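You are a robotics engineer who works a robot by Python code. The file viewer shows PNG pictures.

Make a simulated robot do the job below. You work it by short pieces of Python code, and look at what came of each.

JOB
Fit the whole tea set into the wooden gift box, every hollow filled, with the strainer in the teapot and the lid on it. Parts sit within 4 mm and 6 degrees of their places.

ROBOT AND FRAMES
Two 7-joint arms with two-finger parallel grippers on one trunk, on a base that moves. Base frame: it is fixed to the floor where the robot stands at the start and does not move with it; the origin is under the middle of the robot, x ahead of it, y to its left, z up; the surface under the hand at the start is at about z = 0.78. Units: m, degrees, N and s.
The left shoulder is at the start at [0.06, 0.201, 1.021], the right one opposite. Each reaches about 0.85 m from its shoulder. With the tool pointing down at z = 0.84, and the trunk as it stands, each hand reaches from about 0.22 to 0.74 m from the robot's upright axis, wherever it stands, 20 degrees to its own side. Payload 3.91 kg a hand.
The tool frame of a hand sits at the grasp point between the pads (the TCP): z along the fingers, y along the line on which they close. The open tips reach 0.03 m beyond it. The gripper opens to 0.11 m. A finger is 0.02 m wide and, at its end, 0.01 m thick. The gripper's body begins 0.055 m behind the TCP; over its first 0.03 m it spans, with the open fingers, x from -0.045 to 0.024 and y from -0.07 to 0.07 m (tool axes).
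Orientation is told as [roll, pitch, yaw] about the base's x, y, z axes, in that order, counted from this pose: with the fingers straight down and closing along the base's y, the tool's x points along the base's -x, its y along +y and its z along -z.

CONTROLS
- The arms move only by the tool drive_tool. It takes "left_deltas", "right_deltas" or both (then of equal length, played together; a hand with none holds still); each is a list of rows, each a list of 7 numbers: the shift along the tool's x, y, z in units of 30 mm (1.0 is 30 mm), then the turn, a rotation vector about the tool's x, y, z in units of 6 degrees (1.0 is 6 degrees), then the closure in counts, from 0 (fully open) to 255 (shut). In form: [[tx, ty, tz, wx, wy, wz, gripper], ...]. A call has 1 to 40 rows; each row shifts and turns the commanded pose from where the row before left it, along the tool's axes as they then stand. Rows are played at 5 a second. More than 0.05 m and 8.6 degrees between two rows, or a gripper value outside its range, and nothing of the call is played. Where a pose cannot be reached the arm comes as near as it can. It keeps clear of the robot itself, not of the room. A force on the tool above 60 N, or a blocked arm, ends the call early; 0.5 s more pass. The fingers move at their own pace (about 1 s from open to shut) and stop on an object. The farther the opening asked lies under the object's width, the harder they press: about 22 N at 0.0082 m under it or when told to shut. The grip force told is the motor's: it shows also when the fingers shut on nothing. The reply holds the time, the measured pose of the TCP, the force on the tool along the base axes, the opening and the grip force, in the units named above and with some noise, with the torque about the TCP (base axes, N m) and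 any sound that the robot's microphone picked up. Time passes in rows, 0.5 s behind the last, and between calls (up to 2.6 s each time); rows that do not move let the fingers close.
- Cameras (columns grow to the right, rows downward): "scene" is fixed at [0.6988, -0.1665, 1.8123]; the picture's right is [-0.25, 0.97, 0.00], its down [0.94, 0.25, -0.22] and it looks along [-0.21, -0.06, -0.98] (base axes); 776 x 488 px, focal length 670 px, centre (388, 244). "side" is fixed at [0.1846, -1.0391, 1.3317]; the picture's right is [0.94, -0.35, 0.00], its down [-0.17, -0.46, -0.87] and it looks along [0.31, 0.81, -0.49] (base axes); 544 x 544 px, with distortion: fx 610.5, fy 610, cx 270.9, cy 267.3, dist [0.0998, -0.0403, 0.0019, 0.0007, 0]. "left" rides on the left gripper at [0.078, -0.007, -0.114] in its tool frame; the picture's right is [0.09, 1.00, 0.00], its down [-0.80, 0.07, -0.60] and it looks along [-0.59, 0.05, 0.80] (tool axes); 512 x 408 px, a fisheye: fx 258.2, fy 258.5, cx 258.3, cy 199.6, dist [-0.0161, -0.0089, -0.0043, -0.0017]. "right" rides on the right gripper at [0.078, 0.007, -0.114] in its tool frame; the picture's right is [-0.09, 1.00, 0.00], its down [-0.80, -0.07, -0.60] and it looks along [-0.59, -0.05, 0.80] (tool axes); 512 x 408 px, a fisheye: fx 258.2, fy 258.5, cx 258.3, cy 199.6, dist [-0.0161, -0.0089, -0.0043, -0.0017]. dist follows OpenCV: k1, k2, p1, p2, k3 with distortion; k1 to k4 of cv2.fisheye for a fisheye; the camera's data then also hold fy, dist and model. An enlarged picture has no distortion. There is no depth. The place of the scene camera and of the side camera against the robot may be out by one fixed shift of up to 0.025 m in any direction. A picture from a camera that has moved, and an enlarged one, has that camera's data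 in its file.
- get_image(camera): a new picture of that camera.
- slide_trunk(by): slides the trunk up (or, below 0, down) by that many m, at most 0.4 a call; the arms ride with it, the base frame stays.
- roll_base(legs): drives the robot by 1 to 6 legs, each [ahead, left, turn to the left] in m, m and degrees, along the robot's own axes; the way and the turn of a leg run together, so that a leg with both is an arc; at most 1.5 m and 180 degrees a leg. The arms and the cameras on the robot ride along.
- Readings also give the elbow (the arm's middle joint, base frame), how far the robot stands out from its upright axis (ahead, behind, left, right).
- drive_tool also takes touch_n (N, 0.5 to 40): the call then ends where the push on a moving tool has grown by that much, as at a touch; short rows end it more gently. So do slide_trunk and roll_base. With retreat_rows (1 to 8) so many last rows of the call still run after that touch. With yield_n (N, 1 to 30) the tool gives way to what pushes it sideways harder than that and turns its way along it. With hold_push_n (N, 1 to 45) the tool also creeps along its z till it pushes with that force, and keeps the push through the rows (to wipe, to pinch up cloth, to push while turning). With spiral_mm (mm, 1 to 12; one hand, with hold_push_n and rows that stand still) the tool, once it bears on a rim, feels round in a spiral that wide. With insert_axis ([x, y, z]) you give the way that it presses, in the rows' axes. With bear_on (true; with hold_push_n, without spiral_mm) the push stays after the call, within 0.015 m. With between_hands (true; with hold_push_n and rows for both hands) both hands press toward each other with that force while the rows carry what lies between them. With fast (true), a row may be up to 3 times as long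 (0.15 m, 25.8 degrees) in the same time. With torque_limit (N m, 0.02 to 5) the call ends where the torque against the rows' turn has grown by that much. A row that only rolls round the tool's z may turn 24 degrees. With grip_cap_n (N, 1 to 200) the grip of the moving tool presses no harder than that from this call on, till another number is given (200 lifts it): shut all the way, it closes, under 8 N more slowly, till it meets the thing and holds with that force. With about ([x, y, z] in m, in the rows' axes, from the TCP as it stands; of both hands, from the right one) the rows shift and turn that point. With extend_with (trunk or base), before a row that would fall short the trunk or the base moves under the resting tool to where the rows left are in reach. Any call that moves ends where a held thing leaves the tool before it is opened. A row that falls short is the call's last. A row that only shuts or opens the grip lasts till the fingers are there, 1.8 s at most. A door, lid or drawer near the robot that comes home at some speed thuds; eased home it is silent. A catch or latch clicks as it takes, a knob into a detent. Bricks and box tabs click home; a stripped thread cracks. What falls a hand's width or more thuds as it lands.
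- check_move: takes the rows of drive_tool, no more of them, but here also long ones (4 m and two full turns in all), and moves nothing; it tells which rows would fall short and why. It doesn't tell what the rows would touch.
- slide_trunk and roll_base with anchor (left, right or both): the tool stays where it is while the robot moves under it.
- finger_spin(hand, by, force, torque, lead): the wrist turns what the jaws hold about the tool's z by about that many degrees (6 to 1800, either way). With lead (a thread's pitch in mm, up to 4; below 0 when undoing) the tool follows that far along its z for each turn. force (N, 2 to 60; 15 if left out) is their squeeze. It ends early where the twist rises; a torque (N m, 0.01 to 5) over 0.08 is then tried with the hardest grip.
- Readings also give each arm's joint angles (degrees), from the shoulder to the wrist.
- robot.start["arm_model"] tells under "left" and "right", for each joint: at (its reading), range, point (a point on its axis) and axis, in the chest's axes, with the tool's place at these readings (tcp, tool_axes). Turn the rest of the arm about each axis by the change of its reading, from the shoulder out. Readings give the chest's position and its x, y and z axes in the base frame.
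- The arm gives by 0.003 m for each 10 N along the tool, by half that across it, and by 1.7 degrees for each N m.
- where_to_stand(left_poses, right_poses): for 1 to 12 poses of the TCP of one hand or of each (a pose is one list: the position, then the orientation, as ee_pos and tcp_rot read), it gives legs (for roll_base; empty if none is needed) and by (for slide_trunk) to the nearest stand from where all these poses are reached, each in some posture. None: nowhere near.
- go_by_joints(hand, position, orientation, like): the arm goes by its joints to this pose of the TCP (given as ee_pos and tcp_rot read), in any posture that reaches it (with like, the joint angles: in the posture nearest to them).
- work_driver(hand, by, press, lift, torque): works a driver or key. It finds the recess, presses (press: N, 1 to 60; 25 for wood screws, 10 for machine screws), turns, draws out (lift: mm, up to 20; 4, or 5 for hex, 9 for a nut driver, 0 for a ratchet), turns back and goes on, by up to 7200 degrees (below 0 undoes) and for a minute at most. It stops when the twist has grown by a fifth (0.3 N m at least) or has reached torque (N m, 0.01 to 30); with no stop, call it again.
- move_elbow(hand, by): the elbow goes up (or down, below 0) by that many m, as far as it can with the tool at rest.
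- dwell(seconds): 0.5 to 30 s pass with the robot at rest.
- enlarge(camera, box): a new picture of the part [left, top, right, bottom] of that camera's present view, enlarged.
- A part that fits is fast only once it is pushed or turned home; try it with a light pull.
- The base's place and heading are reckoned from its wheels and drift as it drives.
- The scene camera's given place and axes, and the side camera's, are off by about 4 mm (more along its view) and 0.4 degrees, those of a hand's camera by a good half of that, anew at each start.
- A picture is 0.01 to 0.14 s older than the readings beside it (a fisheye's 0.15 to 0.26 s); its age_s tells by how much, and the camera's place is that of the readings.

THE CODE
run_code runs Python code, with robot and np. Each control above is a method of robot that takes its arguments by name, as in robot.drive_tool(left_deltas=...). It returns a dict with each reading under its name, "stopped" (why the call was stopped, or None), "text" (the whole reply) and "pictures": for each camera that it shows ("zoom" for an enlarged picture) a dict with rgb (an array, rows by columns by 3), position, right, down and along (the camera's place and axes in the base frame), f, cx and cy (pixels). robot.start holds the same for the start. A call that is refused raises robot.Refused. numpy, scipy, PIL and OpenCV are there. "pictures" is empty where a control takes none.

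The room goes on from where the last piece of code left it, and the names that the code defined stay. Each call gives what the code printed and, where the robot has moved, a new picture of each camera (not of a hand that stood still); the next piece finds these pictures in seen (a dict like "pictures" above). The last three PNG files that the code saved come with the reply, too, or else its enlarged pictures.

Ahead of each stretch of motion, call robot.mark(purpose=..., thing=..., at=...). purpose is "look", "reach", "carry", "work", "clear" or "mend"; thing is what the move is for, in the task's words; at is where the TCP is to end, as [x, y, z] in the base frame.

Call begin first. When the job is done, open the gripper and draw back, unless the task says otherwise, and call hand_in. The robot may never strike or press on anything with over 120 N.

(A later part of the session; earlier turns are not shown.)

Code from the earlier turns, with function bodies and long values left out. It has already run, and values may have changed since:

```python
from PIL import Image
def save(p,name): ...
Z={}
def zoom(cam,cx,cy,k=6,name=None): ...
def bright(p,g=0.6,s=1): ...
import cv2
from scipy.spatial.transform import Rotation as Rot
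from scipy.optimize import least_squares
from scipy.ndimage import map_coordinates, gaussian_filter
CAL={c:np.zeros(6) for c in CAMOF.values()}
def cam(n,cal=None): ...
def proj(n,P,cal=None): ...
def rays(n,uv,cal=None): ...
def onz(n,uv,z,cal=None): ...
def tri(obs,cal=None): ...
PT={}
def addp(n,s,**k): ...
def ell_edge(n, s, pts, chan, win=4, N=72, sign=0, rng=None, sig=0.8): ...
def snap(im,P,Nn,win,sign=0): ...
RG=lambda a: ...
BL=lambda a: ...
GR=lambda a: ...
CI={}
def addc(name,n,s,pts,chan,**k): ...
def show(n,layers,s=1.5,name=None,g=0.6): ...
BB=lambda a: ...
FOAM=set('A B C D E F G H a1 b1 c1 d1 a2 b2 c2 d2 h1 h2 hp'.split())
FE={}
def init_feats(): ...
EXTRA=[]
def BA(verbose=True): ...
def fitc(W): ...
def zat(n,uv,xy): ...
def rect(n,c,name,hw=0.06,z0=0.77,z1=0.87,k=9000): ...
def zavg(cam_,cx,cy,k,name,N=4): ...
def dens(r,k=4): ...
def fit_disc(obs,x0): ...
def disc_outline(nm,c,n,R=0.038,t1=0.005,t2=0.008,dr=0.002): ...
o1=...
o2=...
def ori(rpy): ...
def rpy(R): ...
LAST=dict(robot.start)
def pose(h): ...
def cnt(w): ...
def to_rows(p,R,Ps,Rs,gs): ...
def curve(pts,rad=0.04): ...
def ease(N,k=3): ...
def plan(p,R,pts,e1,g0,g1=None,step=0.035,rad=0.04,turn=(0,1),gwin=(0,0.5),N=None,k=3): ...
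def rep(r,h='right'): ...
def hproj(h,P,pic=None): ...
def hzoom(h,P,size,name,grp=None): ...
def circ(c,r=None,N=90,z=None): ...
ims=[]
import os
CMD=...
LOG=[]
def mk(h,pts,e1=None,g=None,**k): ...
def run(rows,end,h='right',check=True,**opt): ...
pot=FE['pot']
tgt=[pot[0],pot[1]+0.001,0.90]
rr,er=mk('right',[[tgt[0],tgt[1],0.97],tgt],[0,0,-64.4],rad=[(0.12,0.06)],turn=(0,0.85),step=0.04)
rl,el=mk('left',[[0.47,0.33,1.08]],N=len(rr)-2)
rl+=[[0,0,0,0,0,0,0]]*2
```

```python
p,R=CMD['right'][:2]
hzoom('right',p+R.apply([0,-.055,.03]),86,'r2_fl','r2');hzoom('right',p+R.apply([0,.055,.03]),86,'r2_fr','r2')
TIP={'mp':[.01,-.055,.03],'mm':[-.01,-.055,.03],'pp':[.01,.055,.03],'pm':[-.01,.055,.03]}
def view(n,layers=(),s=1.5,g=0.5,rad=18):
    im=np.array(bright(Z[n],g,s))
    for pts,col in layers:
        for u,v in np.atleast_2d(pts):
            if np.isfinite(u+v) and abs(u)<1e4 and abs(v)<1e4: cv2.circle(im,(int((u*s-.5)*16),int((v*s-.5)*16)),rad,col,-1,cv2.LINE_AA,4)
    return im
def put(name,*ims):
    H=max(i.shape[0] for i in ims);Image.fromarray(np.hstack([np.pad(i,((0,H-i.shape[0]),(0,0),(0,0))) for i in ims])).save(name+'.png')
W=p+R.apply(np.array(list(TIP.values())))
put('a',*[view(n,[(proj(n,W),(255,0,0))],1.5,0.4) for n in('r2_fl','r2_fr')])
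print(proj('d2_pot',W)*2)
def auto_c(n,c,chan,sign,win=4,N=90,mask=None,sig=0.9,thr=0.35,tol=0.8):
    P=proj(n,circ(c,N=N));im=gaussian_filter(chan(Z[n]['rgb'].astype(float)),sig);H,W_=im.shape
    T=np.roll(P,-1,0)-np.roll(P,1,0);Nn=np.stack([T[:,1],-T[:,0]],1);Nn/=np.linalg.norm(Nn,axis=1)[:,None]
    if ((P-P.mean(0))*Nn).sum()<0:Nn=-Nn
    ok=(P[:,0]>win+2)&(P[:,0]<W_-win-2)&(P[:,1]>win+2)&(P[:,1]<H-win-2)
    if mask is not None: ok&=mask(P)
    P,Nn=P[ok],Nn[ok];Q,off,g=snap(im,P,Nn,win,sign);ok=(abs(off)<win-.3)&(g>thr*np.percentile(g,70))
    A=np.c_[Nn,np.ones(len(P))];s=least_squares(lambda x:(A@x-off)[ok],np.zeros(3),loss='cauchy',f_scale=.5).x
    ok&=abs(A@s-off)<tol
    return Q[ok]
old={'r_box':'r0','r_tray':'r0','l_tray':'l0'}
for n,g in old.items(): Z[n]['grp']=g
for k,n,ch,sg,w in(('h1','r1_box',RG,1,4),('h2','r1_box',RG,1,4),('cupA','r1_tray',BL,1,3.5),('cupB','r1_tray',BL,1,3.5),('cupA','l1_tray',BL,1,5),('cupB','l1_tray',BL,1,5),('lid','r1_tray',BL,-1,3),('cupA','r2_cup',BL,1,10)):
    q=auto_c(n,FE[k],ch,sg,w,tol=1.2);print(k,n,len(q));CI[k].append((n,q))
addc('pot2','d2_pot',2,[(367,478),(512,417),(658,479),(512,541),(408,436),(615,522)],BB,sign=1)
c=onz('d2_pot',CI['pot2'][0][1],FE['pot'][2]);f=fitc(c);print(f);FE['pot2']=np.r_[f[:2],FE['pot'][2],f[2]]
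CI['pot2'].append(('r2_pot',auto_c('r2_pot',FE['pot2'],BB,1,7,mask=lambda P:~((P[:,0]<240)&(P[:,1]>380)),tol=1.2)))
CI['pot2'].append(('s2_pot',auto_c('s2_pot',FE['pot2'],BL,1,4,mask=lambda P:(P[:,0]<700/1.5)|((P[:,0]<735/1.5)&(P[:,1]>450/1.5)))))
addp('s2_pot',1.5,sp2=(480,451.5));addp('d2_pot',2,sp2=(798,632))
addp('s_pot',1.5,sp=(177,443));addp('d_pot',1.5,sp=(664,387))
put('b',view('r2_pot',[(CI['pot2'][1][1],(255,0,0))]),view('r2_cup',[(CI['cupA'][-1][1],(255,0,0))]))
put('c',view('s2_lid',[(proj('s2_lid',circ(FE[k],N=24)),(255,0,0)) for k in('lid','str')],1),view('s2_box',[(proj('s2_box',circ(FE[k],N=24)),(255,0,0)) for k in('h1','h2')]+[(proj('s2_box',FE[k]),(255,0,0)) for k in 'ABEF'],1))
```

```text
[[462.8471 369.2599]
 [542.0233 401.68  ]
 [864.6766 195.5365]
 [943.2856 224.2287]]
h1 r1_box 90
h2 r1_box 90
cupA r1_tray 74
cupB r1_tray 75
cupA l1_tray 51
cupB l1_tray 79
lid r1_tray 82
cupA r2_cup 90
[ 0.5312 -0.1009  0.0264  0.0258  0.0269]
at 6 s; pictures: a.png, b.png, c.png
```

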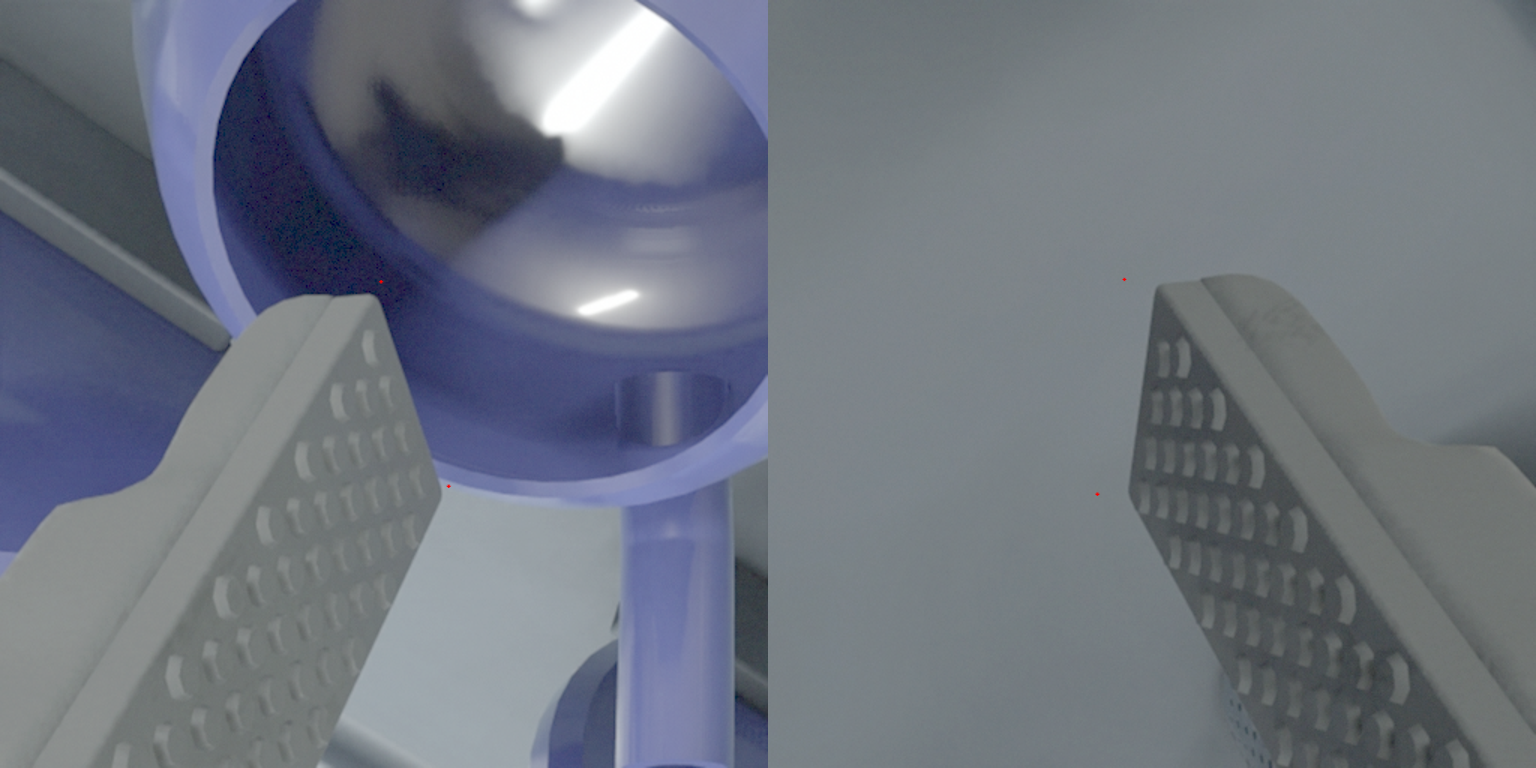

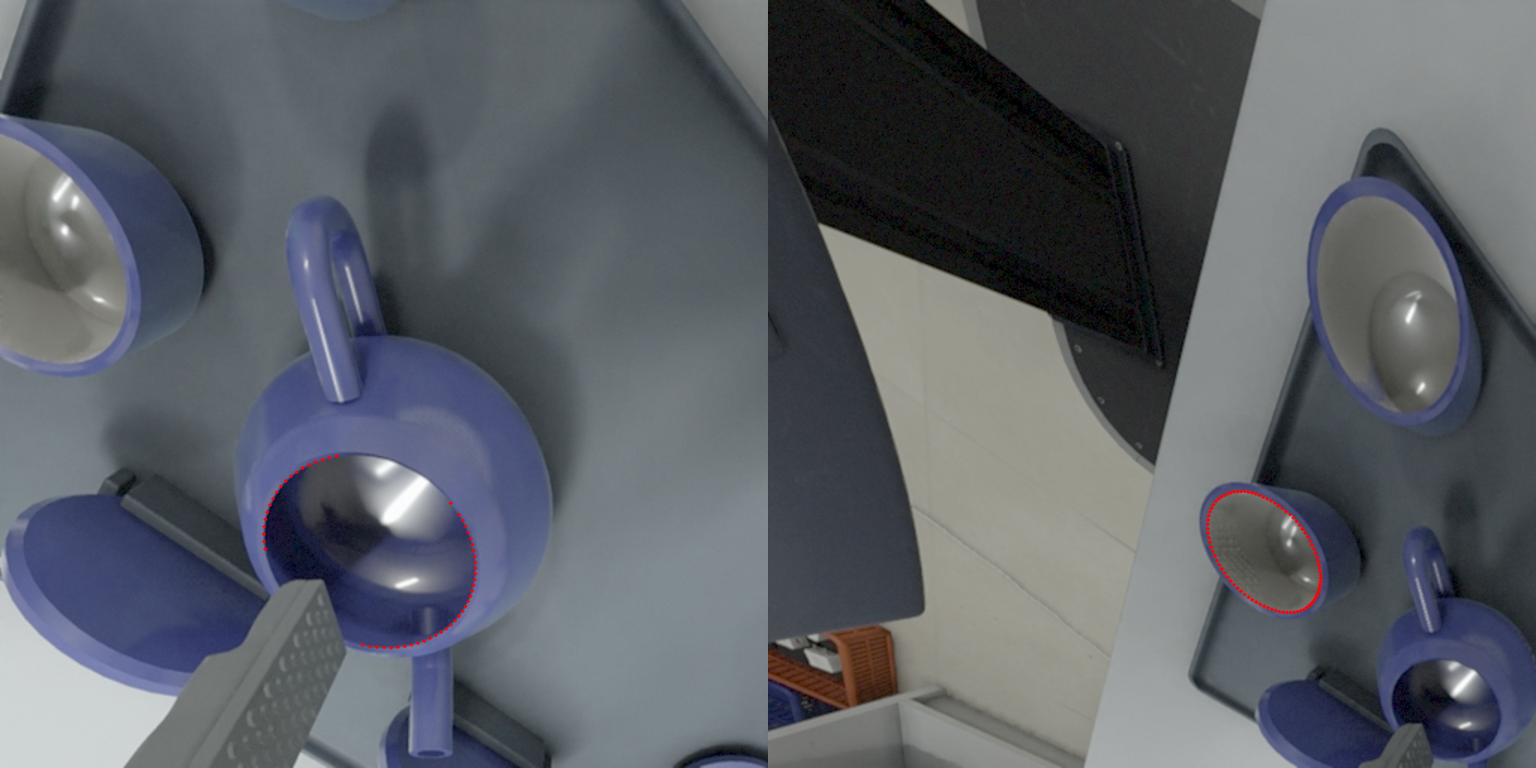

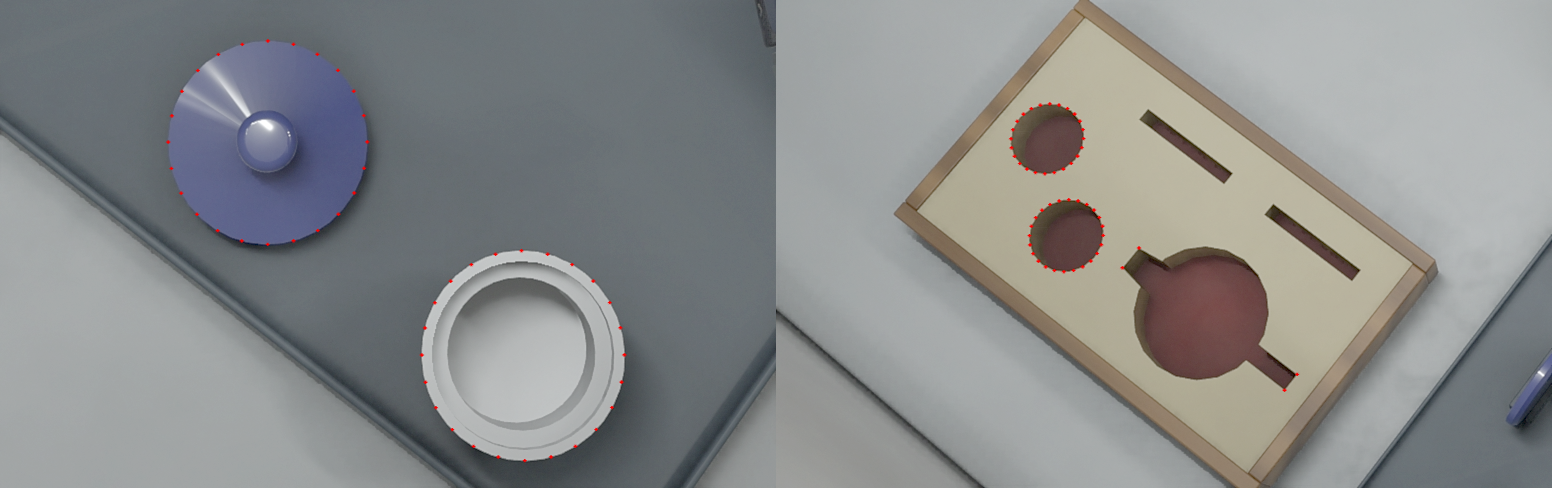

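```python
CI['cupB'].append(('r2_cup',auto_c('r2_cup',FE['cupB'],BL,1,10,tol=1.2)))
FOB={'T2':[('mp','r2_fl',np.array((376,293))/1.5),('mm','r2_fl',np.array((443,494))/1.5),('pp','r2_fr',np.array((389,283))/1.5),('pm','r2_fr',np.array((360,492))/1.5),
 ('pp','d2_pot',np.array((876,184))/2),('pm','d2_pot',np.array((951,211))/2),('mm','d2_pot',np.array((547,391))/2)]}
TPR={'T2':np.array([0.5760,-0.0820,0.9003,*np.radians([-0.03,-0.03,-64.3])])}
FE['T2']=TPR['T2'].copy();FE['fing']=np.array([.0097,.056,.03])
def ex(c,f):
    r=[(f['fing']-[.01,.0555,.03])/[.001,.001,.0001]]
    for k,o in FOB.items():
        T=f[k];R=ori(np.degrees(T[3:]));r.append((T-TPR[k])/np.r_[[.0007]*3,[np.radians(.1)]*3])
        for nm,n,uv in o: r.append((proj(n,T[:3]+R.apply(np.sign(TIP[nm])*f['fing']),c)[0]-uv)/(1.2 if n[0]=='r' else 0.7))
    r.append([(f['pot2'][2]-f['pot'][2])/1e-4,(f['pot2'][3]-f['pot'][3])/1e-4])
    return np.concatenate(r)
EXTRA[:]=[ex]
import inspect
def BA(verbose=True):
    init_feats()
    grps=sorted({Z[n].get('grp') for o in list(PT.values())+list(CI.values()) for n,_ in o}-{None})
    for g in grps: CAL.setdefault(g,np.zeros(6))
    ck=list(CAL); fk=list(FE)
    x0=np.concatenate([CAL[k] for k in ck]+[FE[k] for k in fk])
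    def unpack(x):
        i=0;c={};f={}
        for k in ck: c[k]=x[i:i+len(CAL[k])];i+=len(CAL[k])
        for k in fk: f[k]=x[i:i+len(FE[k])];i+=len(FE[k])
        return c,f
    def res(x,det=False):
        c,f=unpack(x);r=[];D={}
        for k,o in PT.items():
            for n,uv in o: e=(proj(n,f[k],c)[0]-uv); r.append(e/0.5); D[k,n]=e
        for k,o in CI.items():
            for n,q in o:
                e=cres(n,q,f[k],c); r.append(e/0.5*min(1,np.sqrt(12/len(e)))); D[k,n]=np.array([e.mean(),e.std()])
        for k in ck:
            if k in('scene','side'): r.append(c[k]/np.r_[.003,.003,.005,[np.radians(.3)]*3])
            elif k in('left','right'): r.append(c[k]/np.r_[.0015,.0015,.0025,[np.radians(.17)]*3])
            elif k=='shift': r.append(c[k]/.02)
            elif k[1:]=='0': r.append(c[k]/np.r_[.002,.002,.0007,[np.radians(.12)]*3])
            else: r.append(c[k]/np.r_[[.0007]*3,[np.radians(.1)]*3])
        zs=np.array([f[k][2] for k in fk if k in FOAM]); r.append((zs-zs.mean())/1e-4)
        r.append([(f['cupA'][2]-f['cupB'][2])/1e-4])
        for fn in EXTRA: r.append(fn(c,f))
        return D if det else np.concatenate(r)
    s=least_squares(res,x0,x_scale=1e-3,loss='soft_l1',f_scale=2,max_nfev=12)
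    c,f=unpack(s.x); CAL.update(c);FE.update(f)
    sd=np.sqrt(np.diag(np.linalg.pinv(s.jac.T@s.jac))); sc,sf=unpack(sd)
    print('cost',s.cost,len(s.fun))
    for k in ck: print(k,(CAL[k][:3]*1000).round(2),np.degrees(CAL[k][3:]).round(2))
    for k in fk:
        if k not in PT or k in('A','sp','sp2'): print(k,FE[k],'+-',np.round(sf[k]*1000,1))
    return res(s.x,True)
def cres(n,q,C,c=None):
    W=onz(n,q,C[2],c); d=W-C[:3]; L=np.linalg.norm(d,axis=1); u=d/L[:,None]
    P0=C[:3]+u*C[3]; a=proj(n,P0,c); b=proj(n,P0+1e-4*np.cross([0,0,1],u),c)
    t=(b-a);t/=np.linalg.norm(t,axis=1)[:,None]; return (q-a)[:,0]*t[:,1]-(q-a)[:,1]*t[:,0]
D=BA()
for k,v in D.items():
    if np.abs(v).max()>0.7: print(k,v)
print(np.degrees(FE['T2'][3:]),ex(CAL,FE).round(1))
ang=lambda u:np.degrees(np.arctan2(u[1],u[0]))
print('pot dir old,new',ang(FE['pot'][:2]-FE['sp'][:2]),ang(FE['pot2'][:2]-FE['sp2'][:2]))
SA={}
for k,o,px in((1,o1,(449,250)),(2,o2,(403,312))):
    c=onz('s_full',px,0.821)[0];x,sd=fit_disc(o,np.r_[c,np.radians(67),0,.038,.005,.008,.002]);SA[k]=x;print(x[:3],np.degrees(x[3:5]),x[5:],sd)
P=tri([('s_sa1',(np.array((432,234))+[400,100])/2),('d_sau',(np.array((120,392))+[0,300])/2.2)])[0];print('rack top',P,'tray z',zat('d_sau',np.array((122,790))/2.2,P[:2]))
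rk=onz('s_sa1',(np.array([(545,316),(321,622)])+[400,100])/2,P[2]);print('rack back edge',rk)
rkp=np.linspace(rk[0],rk[1],50);u=np.array([np.sin(SA[1][3]),-np.cos(SA[1][3]),0]);n_=np.array([np.cos(SA[1][3]),np.sin(SA[1][3]),0])
sap=np.linspace(SA[1][:3]-.038*u,SA[1][:3]+.038*u,50)+.008*n_;cup=circ(FE['cupA'],.0251)
for y in(-69,-75,-80,-85,-90,-95):
    Rr=ori([0,0,y]);o=[]
    for pts,th in((rkp,.011),(sap,.018),(cup,.011)):
        q=np.abs(Rr.inv().apply(pts-FE['pot2'][:3]));o.append(np.hypot(np.maximum(q[:,0]-.01,0),np.maximum(q[:,1]-.055-th,0)).min()*1000)
    print(y,np.round(o,1))
```

```text
cost 173.8641653841217 2274
scene [-0.6  -0.56 -5.58] [ 0.08 -0.38 -0.19]
side [-0.33  1.35  3.42] [0.14 0.12 0.03]
left [-1.61 -1.83 -1.88] [ 0.15 -0.02 -0.18]
right [ 0.67 -0.12  1.11] [-0.25 -0.09  0.21]
shift [  3.78 -11.01   6.04] []
l0 [ 0.62  0.89 -0.53] [ 0.01  0.05 -0.02]
l1 [-0.54 -0.62  0.45] [ 0.04 -0.06 -0.02]
r0 [-0.18  0.18  0.33] [-0.03  0.01 -0.04]
r1 [ 0.08 -1.34 -0.25] [-0.06 -0.06  0.04]
r2 [ 1.2   0.53 -0.23] [0.03 0.02 0.04]
A [ 0.6194 -0.357   0.8213] +- [1.  0.9 0.8]
cupA [ 0.4416 -0.0655  0.8298  0.022 ] +- [1.  0.7 0.8 0.1]
cupB [0.4847 0.021  0.8299 0.022 ] +- [1.  0.8 0.8 0.1]
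h1 [ 0.5045 -0.5769  0.8212  0.0258] +- [1.1 1.3 0.8 0.1]
h2 [ 0.5678 -0.5411  0.8212  0.0258] +- [1.1 1.2 0.8 0.1]
pot [ 0.5761 -0.0845  0.8478  0.0266] +- [0.9 0.7 0.7 0.1]
str [ 0.7315 -0.1104  0.8312  0.0291] +- [1.  0.7 0.8 0.1]
lid [ 0.6922 -0.1974  0.7941  0.0301] +- [1.  0.7 0.8 0.1]
pot2 [ 0.5305 -0.1013  0.8478  0.0265] +- [0.9 0.7 0.7 0.1]
T2 [ 0.5785 -0.0812  0.9008 -0.0005 -0.0005 -1.1213] +- [0.9 0.7 0.7 1.5 1.7 1.5]
fing [0.0097 0.0559 0.03  ] +- [0.1 0.2 0.1]
sp2 [ 0.5608 -0.1656  0.8418] +- [0.9 0.7 0.8]
sp [ 0.6069 -0.1484  0.8416] +- [0.9 0.7 0.8]
('A', 'r_box') [ 0.3939 -0.8065]
('B', 'r_box') [0.0638 0.809 ]
('cupA', 'r_tray') [-0.5868  0.868 ]
('cupB', 'r_tray') [-0.548   0.7851]
('str', 'd_lid') [0.0562 1.2081]
('lid', 'd_lid') [0.1693 1.9761]
[ -0.0308  -0.0296 -64.2455] [-0.3  0.4 -0.1  3.6  1.1  0.7 -0.   0.   0.5 -0.   0.1  0.1 -0.7 -0.4 -0.1  0.2  0.7 -0.3 -0.   0.6  0.4 -0.7 -0.1  0.2 -0.2]
pot dir old,new 115.76543102862927 115.23149413673156
[ 0.4673 -0.1521  0.8218] [67.7137  0.3823] [0.0379 0.0056 0.0074 0.003 ] 0.5783165052414897
[ 0.5783 -0.1972  0.8209] [67.8443  0.6245] [0.0379 0.0066 0.0074 0.0026] 0.9819368090261429
rack top [ 0.4436 -0.1481  0.804 ] tray z (np.float64(0.7838069191856056), np.float64(0.0003321038876088249))
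rack back edge [[ 0.4504 -0.1314  0.804 ]
 [ 0.4971 -0.1497  0.804 ]]
-69 [ 5.4  5.7 30.3]
-75 [10.  10.8 23.6]
-80 [14.3 15.6 18.4]
-85 [18.9 20.7 13.5]
-90 [23.8 26.1  9.4]
-95 [29.  31.8  6.2]
at 6 s; pictures: none, as the robot has not moved
```

```python
CMD['right'][0]=FE['T2'][:3].copy();CMD['right'][1]=ori([0,0,-64.3])
zf=FE['A'][2];ZT=0.7838
tgt=[FE['pot2'][0],FE['pot2'][1],0.8392]
robot.mark(purpose='reach',thing='teapot',at=[float(v) for v in tgt])
r=run(*mk('right',[[tgt[0],tgt[1],0.898],tgt],[0,0,-82],rad=0.028,turn=(0,0.5),step=0.02))
def tools_pics(tag):
    p,R=CMD['right'][:2];w=LAST['right_gripper_width']/2
    hzoom('right',p+R.apply([0.015,0,.025]),220,'r%s'%tag,'r%s'%tag)
tools_pics('3');zoom('side',265,235,5,'d3')
p,R=CMD['right'][:2];W=p+R.apply(np.sign(list(TIP.values()))*FE['fing'])
for n in('r3','d3'): put(n,view(n,[(proj(n,W),(0,255,0)),(proj(n,circ(FE['pot2'],N=24)),(255,0,0))],2,0.45))
```

```text
stopped: None t 7.5 {'ee_pos': [0.5273, -0.1045, 0.8368], 'tcp_rot': [-0.1, 0.0, -81.9], 'contact_force': [0.2, -0.3, -0.3], 'moment': [-0.01, -0.02, 0.01], 'gripper_width': 0.1101, 'grip_force': 0.1, 'joint angles': [-6.2, 39.5, 3.7, 106.5, -33.9, 42.6, 118.1], 'elbow': [0.3562, -0.2279, 1.275]} [0.0833, 0.0401, 1.0205]
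  | right joints allow a turn about the tool's z of: [130.0, -310.0]
rows 8 cmd [ 0.5305 -0.1013  0.8392] [  0.   0. -82.] meas-cmd mm [-3.2 -3.2 -2.4]
at 8 s; pictures: scene, right, side, r3.png, d3.png
```

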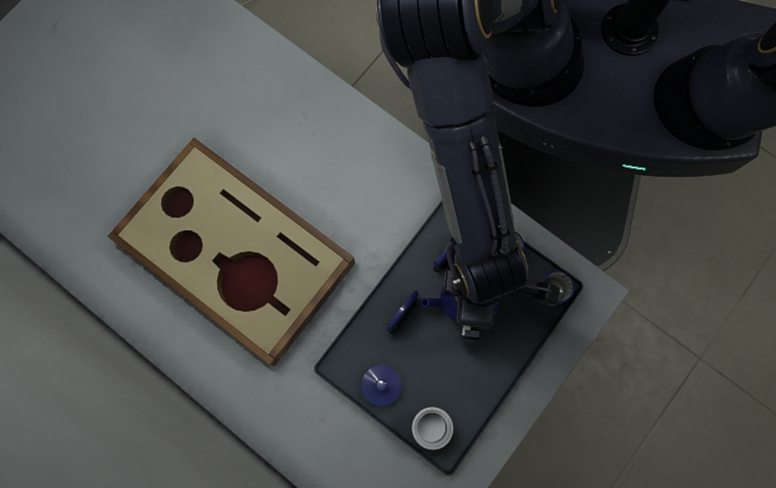

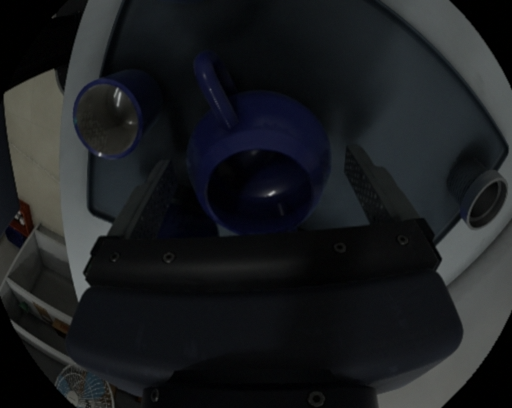

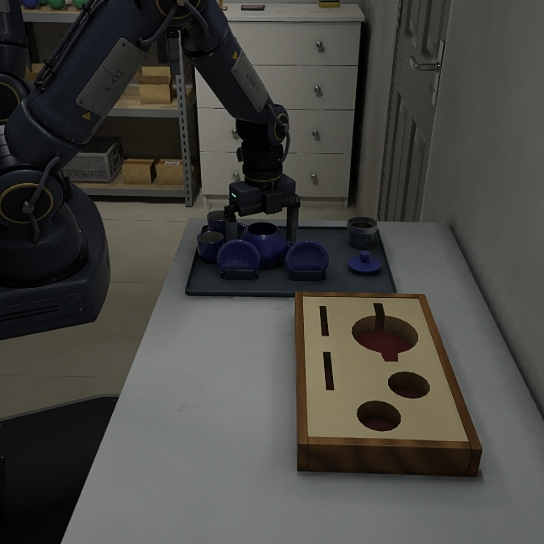

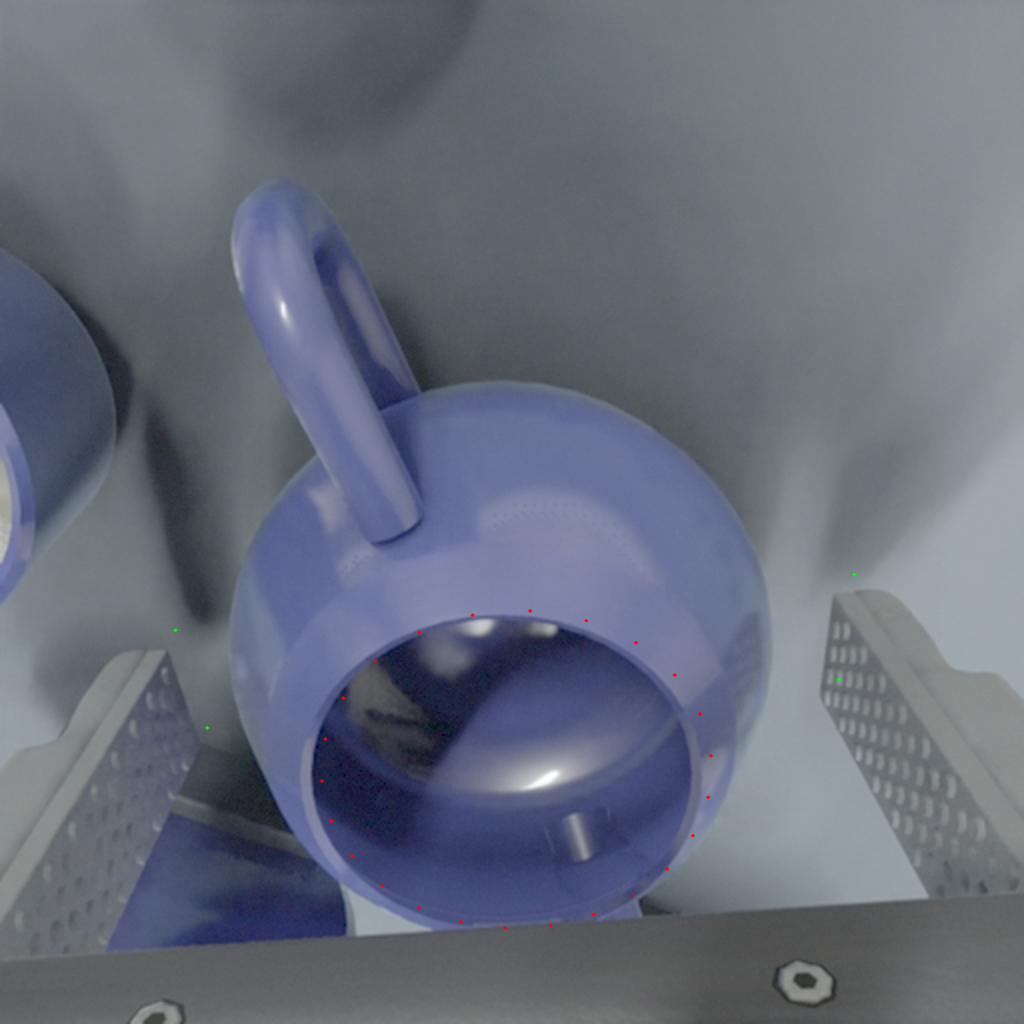

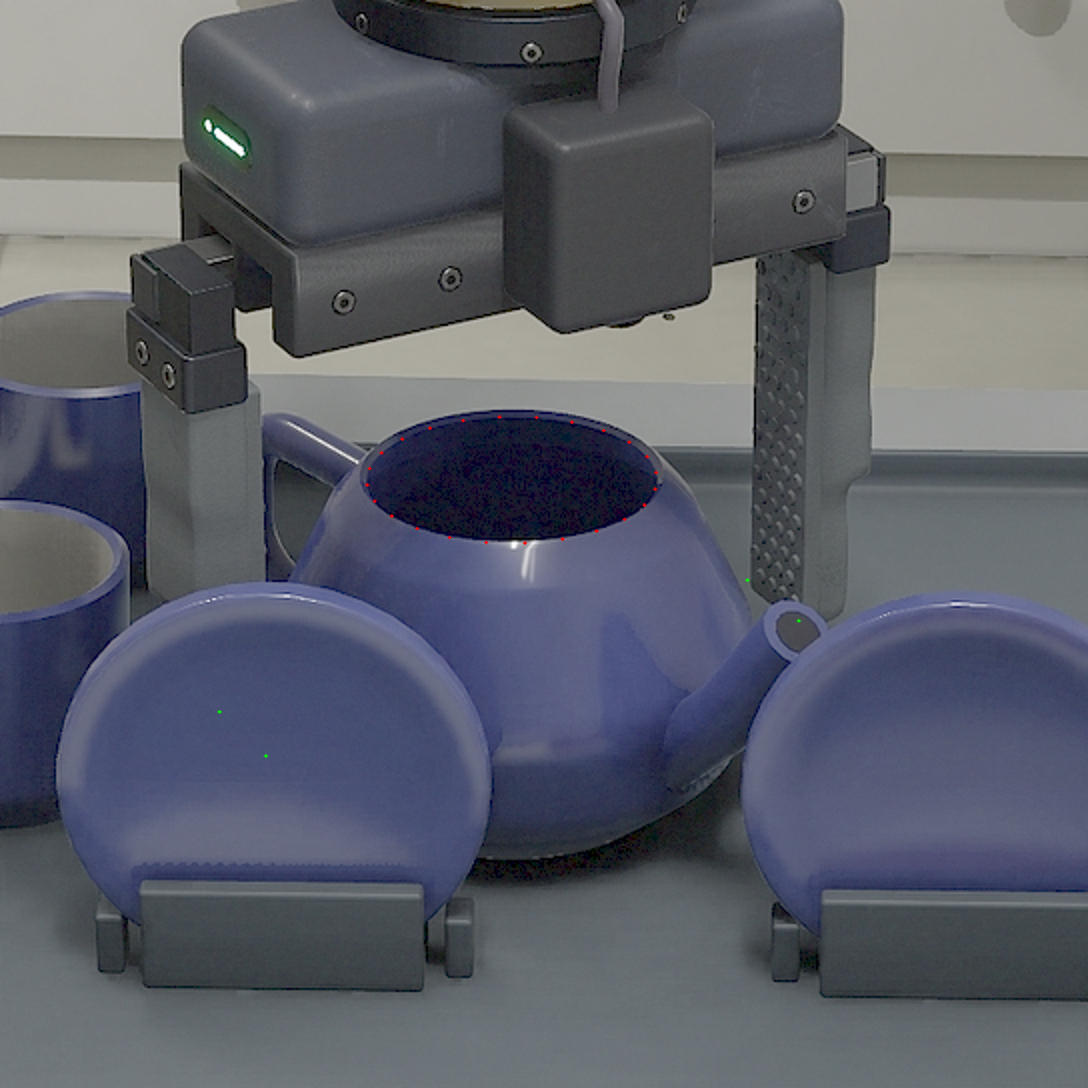

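```python
t,Rc,*_=cam('r2_pot');R2=ori(np.degrees(FE['T2'][3:]));MT=R2.inv().apply(t-FE['T2'][:3]);MR=R2.inv().as_matrix()@Rc;print(MT,MR.T)
cam0=cam
def cam(n,cal=None):
    p=Z[n]
    if 'T' in p:
        P,R=p['T'];return P+R.apply(MT),R.as_matrix()@MR,p['f'],p['cx'],p['cy']
    return cam0(n,cal)
def tcp_from_cam(n):
    t,Rc,*_=cam0(n);R=Rot.from_matrix(Rc@MR.T);return t-R.apply(MT),R
def resect(obs,segs=(),srot=0.12,names=None):
    # obs: (picture, edge points, circle); segs: (picture, edge points, A, B)
    p0,R0_=CMD['right'][:2];e0=rpy(R0_);names=names or {o[0] for o in list(obs)+list(segs)}
    def res(x):
        for n in names: Z[n]['T']=(p0+x[:3]/1000,ori(e0+x[3:]))
        r=[x[:3]/5,x[3:]/srot]
        for n,q,C in obs: r.append(cres(n,q,C)/0.6*min(1,np.sqrt(15/len(q))))
        for n,q,A,B in segs: r.append(lres(n,q,A,B)/0.6*min(1,np.sqrt(6/len(q))))
        return np.concatenate(r)
    s=least_squares(res,np.zeros(6),loss='soft_l1');r=res(s.x);print('tcp-cmd mm',s.x[:3].round(2),'deg',s.x[3:].round(2),'rms',r[6:].std().round(2))
    return p0+s.x[:3]/1000,ori(e0+s.x[3:])
def lres(n,q,A,B):
    a,b=proj(n,np.array([A,B]));t=(b-a)/np.linalg.norm(b-a);return (q-a)@[t[1],-t[0]]
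hzoom('right',FE['cupA'][:3],100,'r3c');hzoom('right',FE['str'][:3],70,'r3s')
print(tcp_from_cam('r3')[0])
for n in('r3','r3c'): Z[n]['T']=tuple(CMD['right'][:2])
for it in range(2):
    obs=[('r3',auto_c('r3',FE['pot2'],BB,1,6 if it==0 else 3,mask=lambda P:P[:,1]<450,tol=1.2),FE['pot2']),('r3c',auto_c('r3c',FE['cupA'],BL,1,10 if it==0 else 3,tol=1.5),FE['cupA'])]
    print([len(o[1]) for o in obs]);T3=resect(obs)
print(T3[0])
q=auto_c('r3',np.r_[FE['pot2'][:2],0.814,.0453],BL,-1,5,mask=lambda P:(P[:,1]<330)&~((P[:,0]>150)&(P[:,0]<215)),tol=2)
for z in(0.811,0.813,0.815,0.817): print(z,fitc(onz('r3',q,z)),np.linalg.norm(onz('r3',q,z)[:,:2]-FE['pot2'][:2],axis=1).min())
W=T3[0]+T3[1].apply(np.sign(list(TIP.values()))*FE['fing']);print(proj('d3',W)*2)
```

```text
[ 0.0781  0.0068 -0.1127] [[-0.0916  0.9958  0.0002]
 [-0.7992 -0.0734 -0.5966]
 [-0.5941 -0.0548  0.8026]]
[ 0.5284 -0.1051  0.8382]
[35, 55]
tcp-cmd mm [-0.9  -2.54 -0.96] deg [-0.96  0.4  -0.51] rms 0.52
[50, 89]
tcp-cmd mm [-0.98 -2.82 -0.97] deg [-1.04  0.36 -0.75] rms 0.47
[ 0.5295 -0.1041  0.8382]
0.811 [ 0.53   -0.1038  0.0465  0.0462  0.0469] 0.04374075308632946
0.813 [ 0.53   -0.1027  0.0458  0.0455  0.0463] 0.04406060235680471
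0.815 [ 0.53   -0.1016  0.0452  0.0449  0.0456] 0.04438629670730561
0.817 [ 0.53   -0.1005  0.0445  0.0442  0.0449] 0.04471770842286934
[[215.0646 717.4729]
 [260.1539 762.6165]
 [747.6002 597.8082]
 [797.7319 639.5714]]
at 8 s; pictures: 072_zoom.png, 074_zoom.png
```

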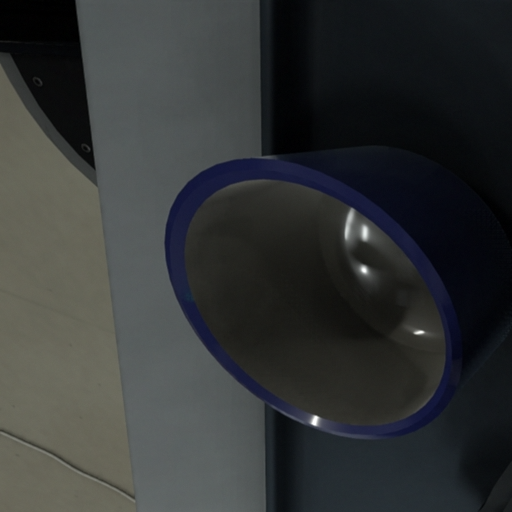

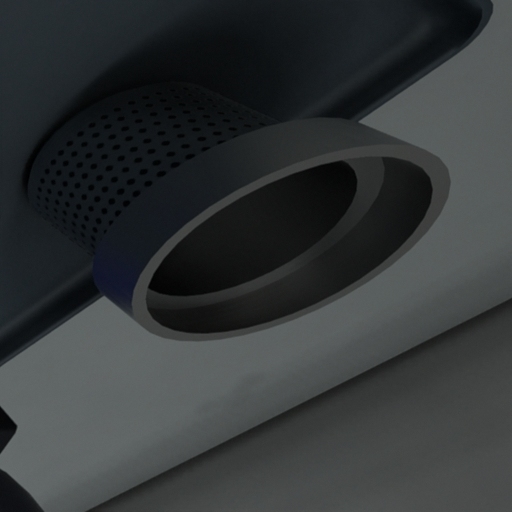

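```python
tools_pics('4');hzoom('right',FE['cupA'][:3],100,'r4c');hzoom('right',FE['str'][:3],70,'r4s');zoom('side',265,235,5,'d4')
print(tcp_from_cam('r4')[0],rpy(tcp_from_cam('r4')[1]),Z['r4']['age_s'],robot.get_image(camera='right')['text'])
for a,b,sl in(('r3','r4',np.s_[50:300,80:400]),('r3c','r4c',np.s_[:,:]),('d3','d4',np.s_[0:170,100:420])):
    print(a,cv2.phaseCorrelate(GR(Z[a]['rgb'].astype(float))[sl],GR(Z[b]['rgb'].astype(float))[sl]),Z[a]['cx']-Z[b]['cx'])
for n in('r4','r4c','r4s'): Z[n]['T']=(CMD['right'][0]+[0,-.002,0],CMD['right'][1])
put('a',view('r4',[(proj('r4',circ(FE['pot2'],N=48)),(255,0,0)),(proj('r4',circ(FE['pot2'],.0453,48,.814)),(255,255,0))],2,0.45))
put('b',view('r4c',[(proj('r4c',circ(FE['cupA'],N=48)),(255,0,0))]),view('r4s',[(proj('r4s',circ(FE['str'],N=48)),(255,0,0))]))
```

```text
[ 0.5284 -0.1051  0.8382] [ -0.1261  -0.222  -81.8489] 0.183 taken
r3 ((0.00167066478451261, -0.011431065696655196), 0.9652563123121543) 0.0
r3c ((0.002739566582960151, -0.009819929781485826), 0.9838739116212837) 0.0
d3 ((0.0010858450530122354, 0.0029240313695453324), 0.9910247608192736) 0.0
at 8 s; pictures: a.png, b.png
```

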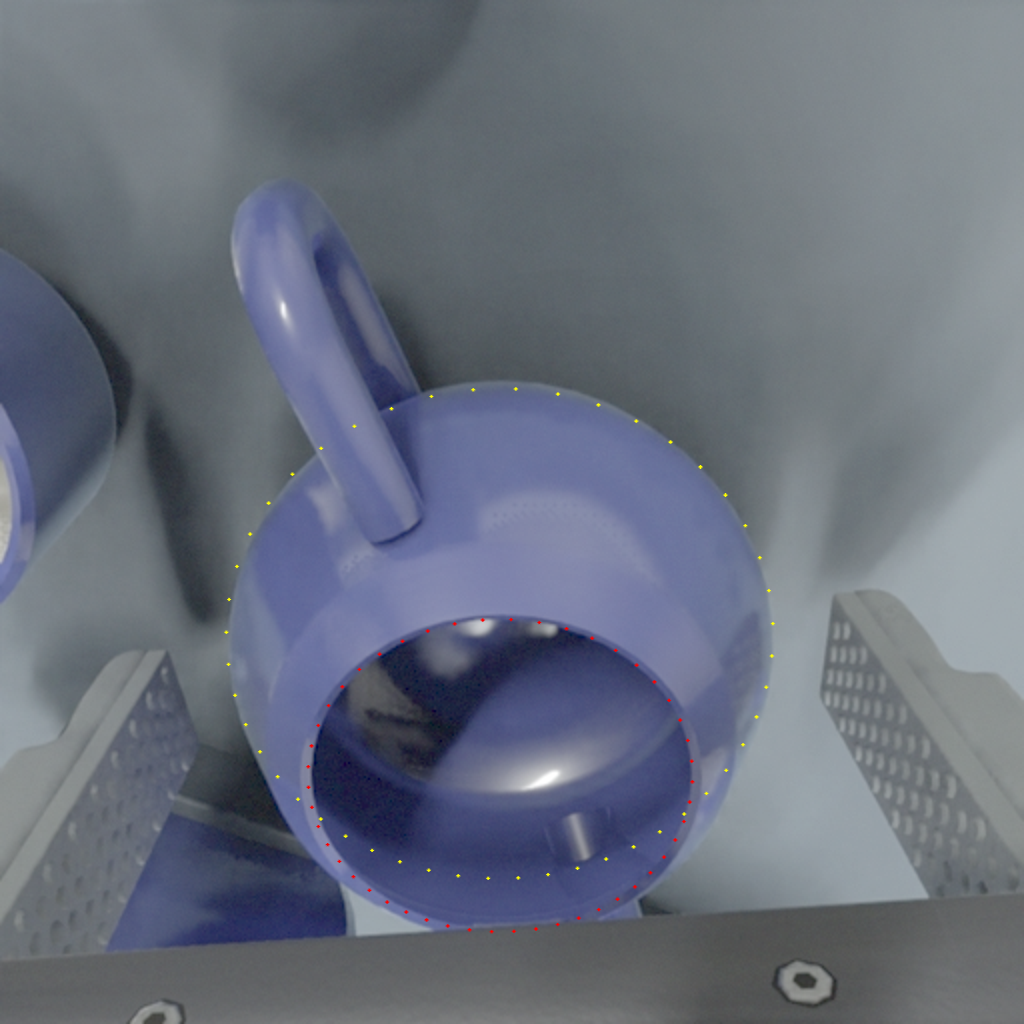

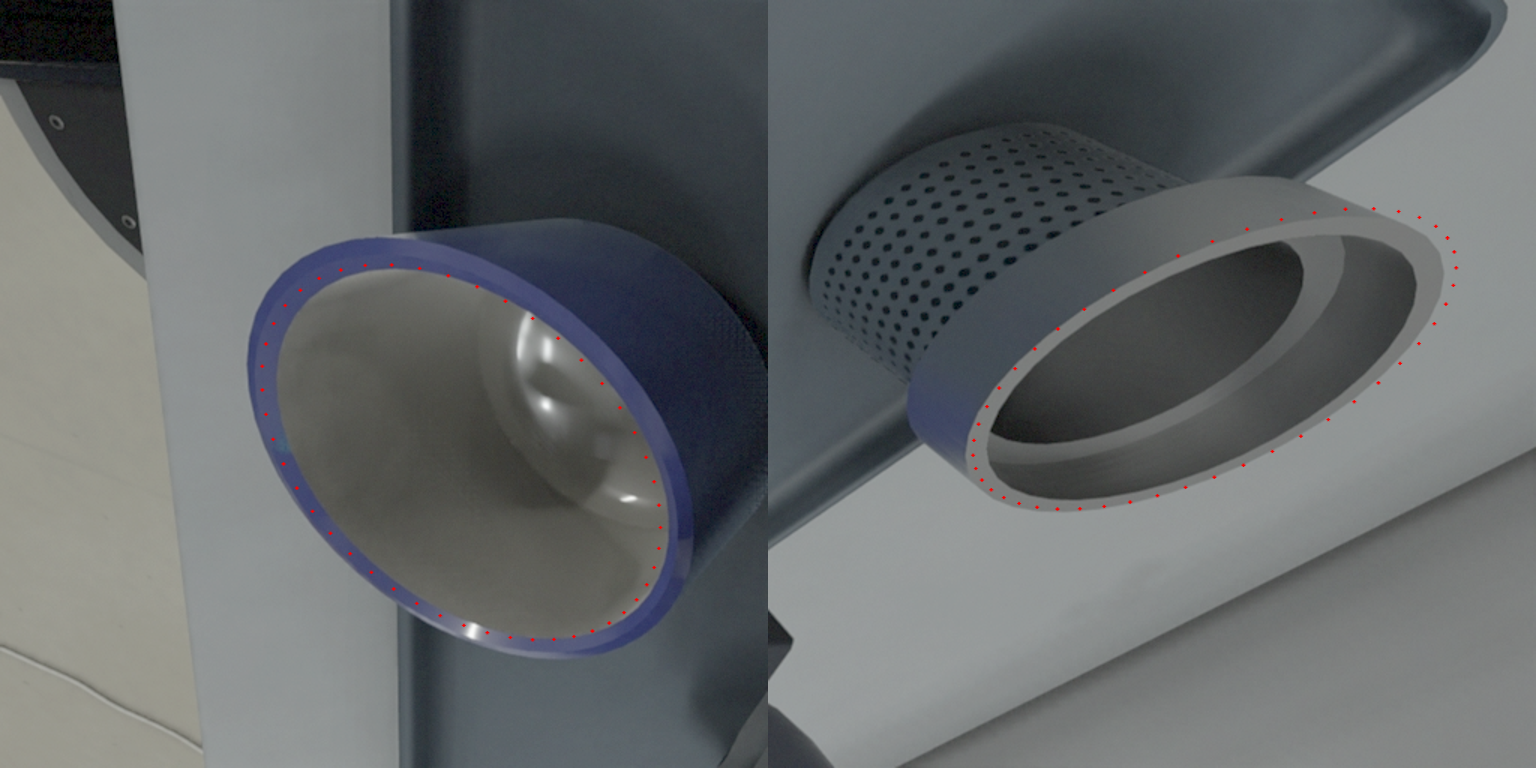

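```python
for n in('r4','r4c','r4s'): Z[n]['T']=(CMD['right'][0]+[0,-.002,.0015],CMD['right'][1])
q=auto_c('s_lid',np.r_[FE['str'][:3],.026],GR,1,3);print(fitc(onz('s_lid',q,FE['str'][2])))
SI=np.r_[FE['str'][:3],.0260]
for it in range(3):
    w=[6,3,2.5][it]
    obs=[('r4',auto_c('r4',FE['pot2'],BB,1,w,mask=lambda P:P[:,1]<365,tol=1.2),FE['pot2']),('r4c',auto_c('r4c',FE['cupA'],BL,1,w+2,tol=1.5),FE['cupA']),('r4s',auto_c('r4s',SI,GR,1,w+3,tol=2.5),SI)]
    print([len(o[1]) for o in obs]);T3=resect(obs)
print(T3[0],[(cres(*o).mean().round(2),cres(*o).std().round(2)) for o in obs])
print(resect(obs[1:],names=['r4','r4c','r4s'])[0],fitc(onz('r4',obs[0][1],FE['pot2'][2])))
q=auto_c('r4',np.r_[FE['pot2'][:2],0.814,.0453],BL,-1,5,mask=lambda P:(P[:,1]<330)&~((P[:,0]>150)&(P[:,0]<215)),tol=2)
for z in(0.809,0.811,0.813,0.815): print(z,fitc(onz('r4',q,z)))
put('b',view('r4c',[(obs[1][1],(255,0,0))]),view('r4s',[(obs[2][1],(255,0,0))]))
```

```text
[ 0.7315 -0.1104  0.0261  0.026   0.0262]
[18, 89, 89]
tcp-cmd mm [-0.05 -1.28  1.21] deg [-0.19  0.21  0.14] rms 0.97
[19, 89, 89]
tcp-cmd mm [-0.18 -1.25  1.16] deg [-0.19  0.06  0.15] rms 0.28
[20, 89, 89]
tcp-cmd mm [-0.17 -1.25  1.16] deg [-0.19  0.06  0.15] rms 0.27
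[ 0.5303 -0.1025  0.8404] [(np.float64(-0.37), np.float64(0.15)), (np.float64(0.13), np.float64(0.23)), (np.float64(-0.01), np.float64(0.34))]
tcp-cmd mm [-0.13 -1.18  1.22] deg [-0.23 -0.05  0.15] rms 0.14
[ 0.5303 -0.1024  0.8404] [ 0.5305 -0.1011  0.0266  0.0265  0.0266]
0.809 [ 0.5306 -0.1032  0.0466  0.0462  0.047 ]
0.811 [ 0.5305 -0.1021  0.0459  0.0455  0.0463]
0.813 [ 0.5305 -0.101   0.0453  0.0449  0.0457]
0.815 [ 0.5304 -0.0999  0.0446  0.0443  0.045 ]
at 8 s; pictures: b.png
```

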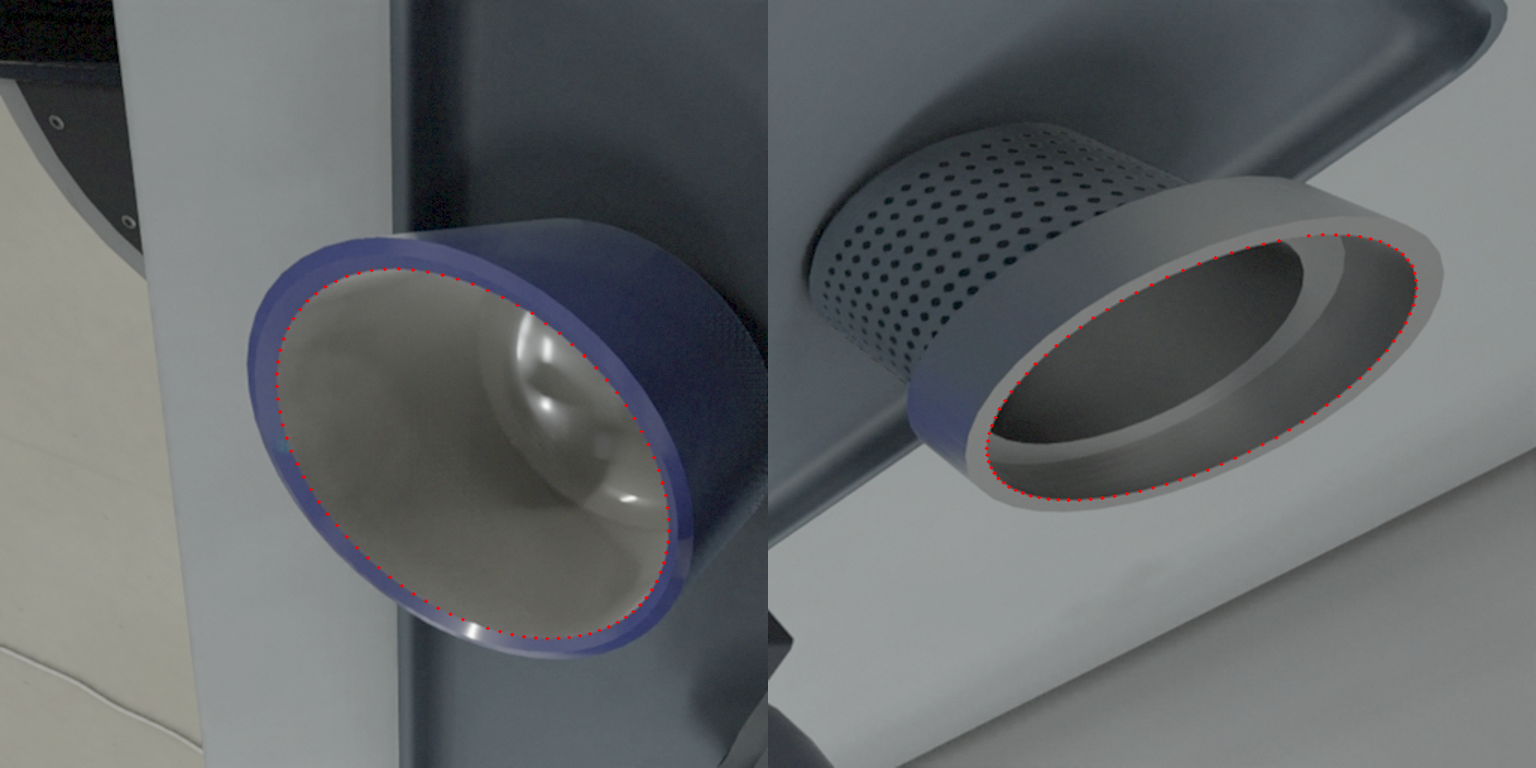

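```python
def grip(g,d=(0,0,0),h='right',**opt):
    p,R,g0=CMD[h];rows=[]
    if np.any(d): rows+=to_rows(p,R,[p+d],[R],[g])
    rows+=[[0,0,0,0,0,0,float(g)]]
    return run(rows,[p+d,R,g],h,check=False,**opt)
CMD['right'][0]=CMD['right'][0]+[0,-.0013,0]
robot.mark(purpose='reach',thing='teapot',at=[0.5305,-0.1013,0.839])
r=grip(255,np.array([0,.0012,-.0003]))
if 0.085<r['right_gripper_width']<0.093:
    p=CMD['right'][0]
    robot.mark(purpose='carry',thing='teapot',at=[float(v) for v in p+[0,0,.02]])
    rows,e=mk('right',[p+[0,0,.02]],N=4,k=2);r=run(rows,e)
tools_pics('5');zoom('side',265,230,5,'d5');Z['r5']['T']=tuple(CMD['right'][:2])
c=FE['pot2']+[0,0,.02,0]
put('a',view('r5',[(proj('r5',circ(c,N=48)),(255,0,0)),(proj('r5',circ(c,.0453,48,.8327)),(255,255,0))],1.6,0.45),view('d5',[(proj('d5',circ(c,N=48)),(255,0,0)),(proj('d5',FE['sp2']+[0,0,.02]),(255,0,0))],1.6,0.45))
```

```text
stopped: None t 8.7 {'ee_pos': [0.5272, -0.1014, 0.8365], 'tcp_rot': [-0.1, -0.1, -81.9], 'contact_force': [1.3, 0.2, 1.0], 'moment': [0.07, -0.02, 0.01], 'gripper_width': 0.0899, 'grip_force': 22.2, 'joint angles': [-6.6, 39.8, 3.7, 106.4, -33.8, 42.7, 118.4], 'elbow': [0.3556, -0.2279, 1.2675]} [0.0834, 0.0401, 1.0205]
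  | right joints allow a turn about the tool's z of: [130.0, -310.0]
rows 2 cmd [ 0.5305 -0.1014  0.8389] [  0.   0. -82.] meas-cmd mm [-3.3 -0.  -2.4]
stopped: None t 9.8 {'ee_pos': [0.5278, -0.101, 0.8592], 'tcp_rot': [-0.1, -0.1, -81.9], 'contact_force': [0.7, 0.9, -1.5], 'moment': [-0.03, -0.03, 0.02], 'gripper_width': 0.0899, 'grip_force': 21.6, 'joint angles': [-7.0, 37.1, 4.5, 106.1, -32.4, 45.7, 117.3], 'elbow': [0.3442, -0.2295, 1.2837]} [0.0833, 0.0401, 1.0205]
  | right joints allow a turn about the tool's z of: [130.0, -310.0]
rows 4 cmd [ 0.5305 -0.1014  0.8589] [  0.   0. -82.] meas-cmd mm [-2.7  0.4  0.3]
at 10 s; pictures: scene, right, side, a.png
```

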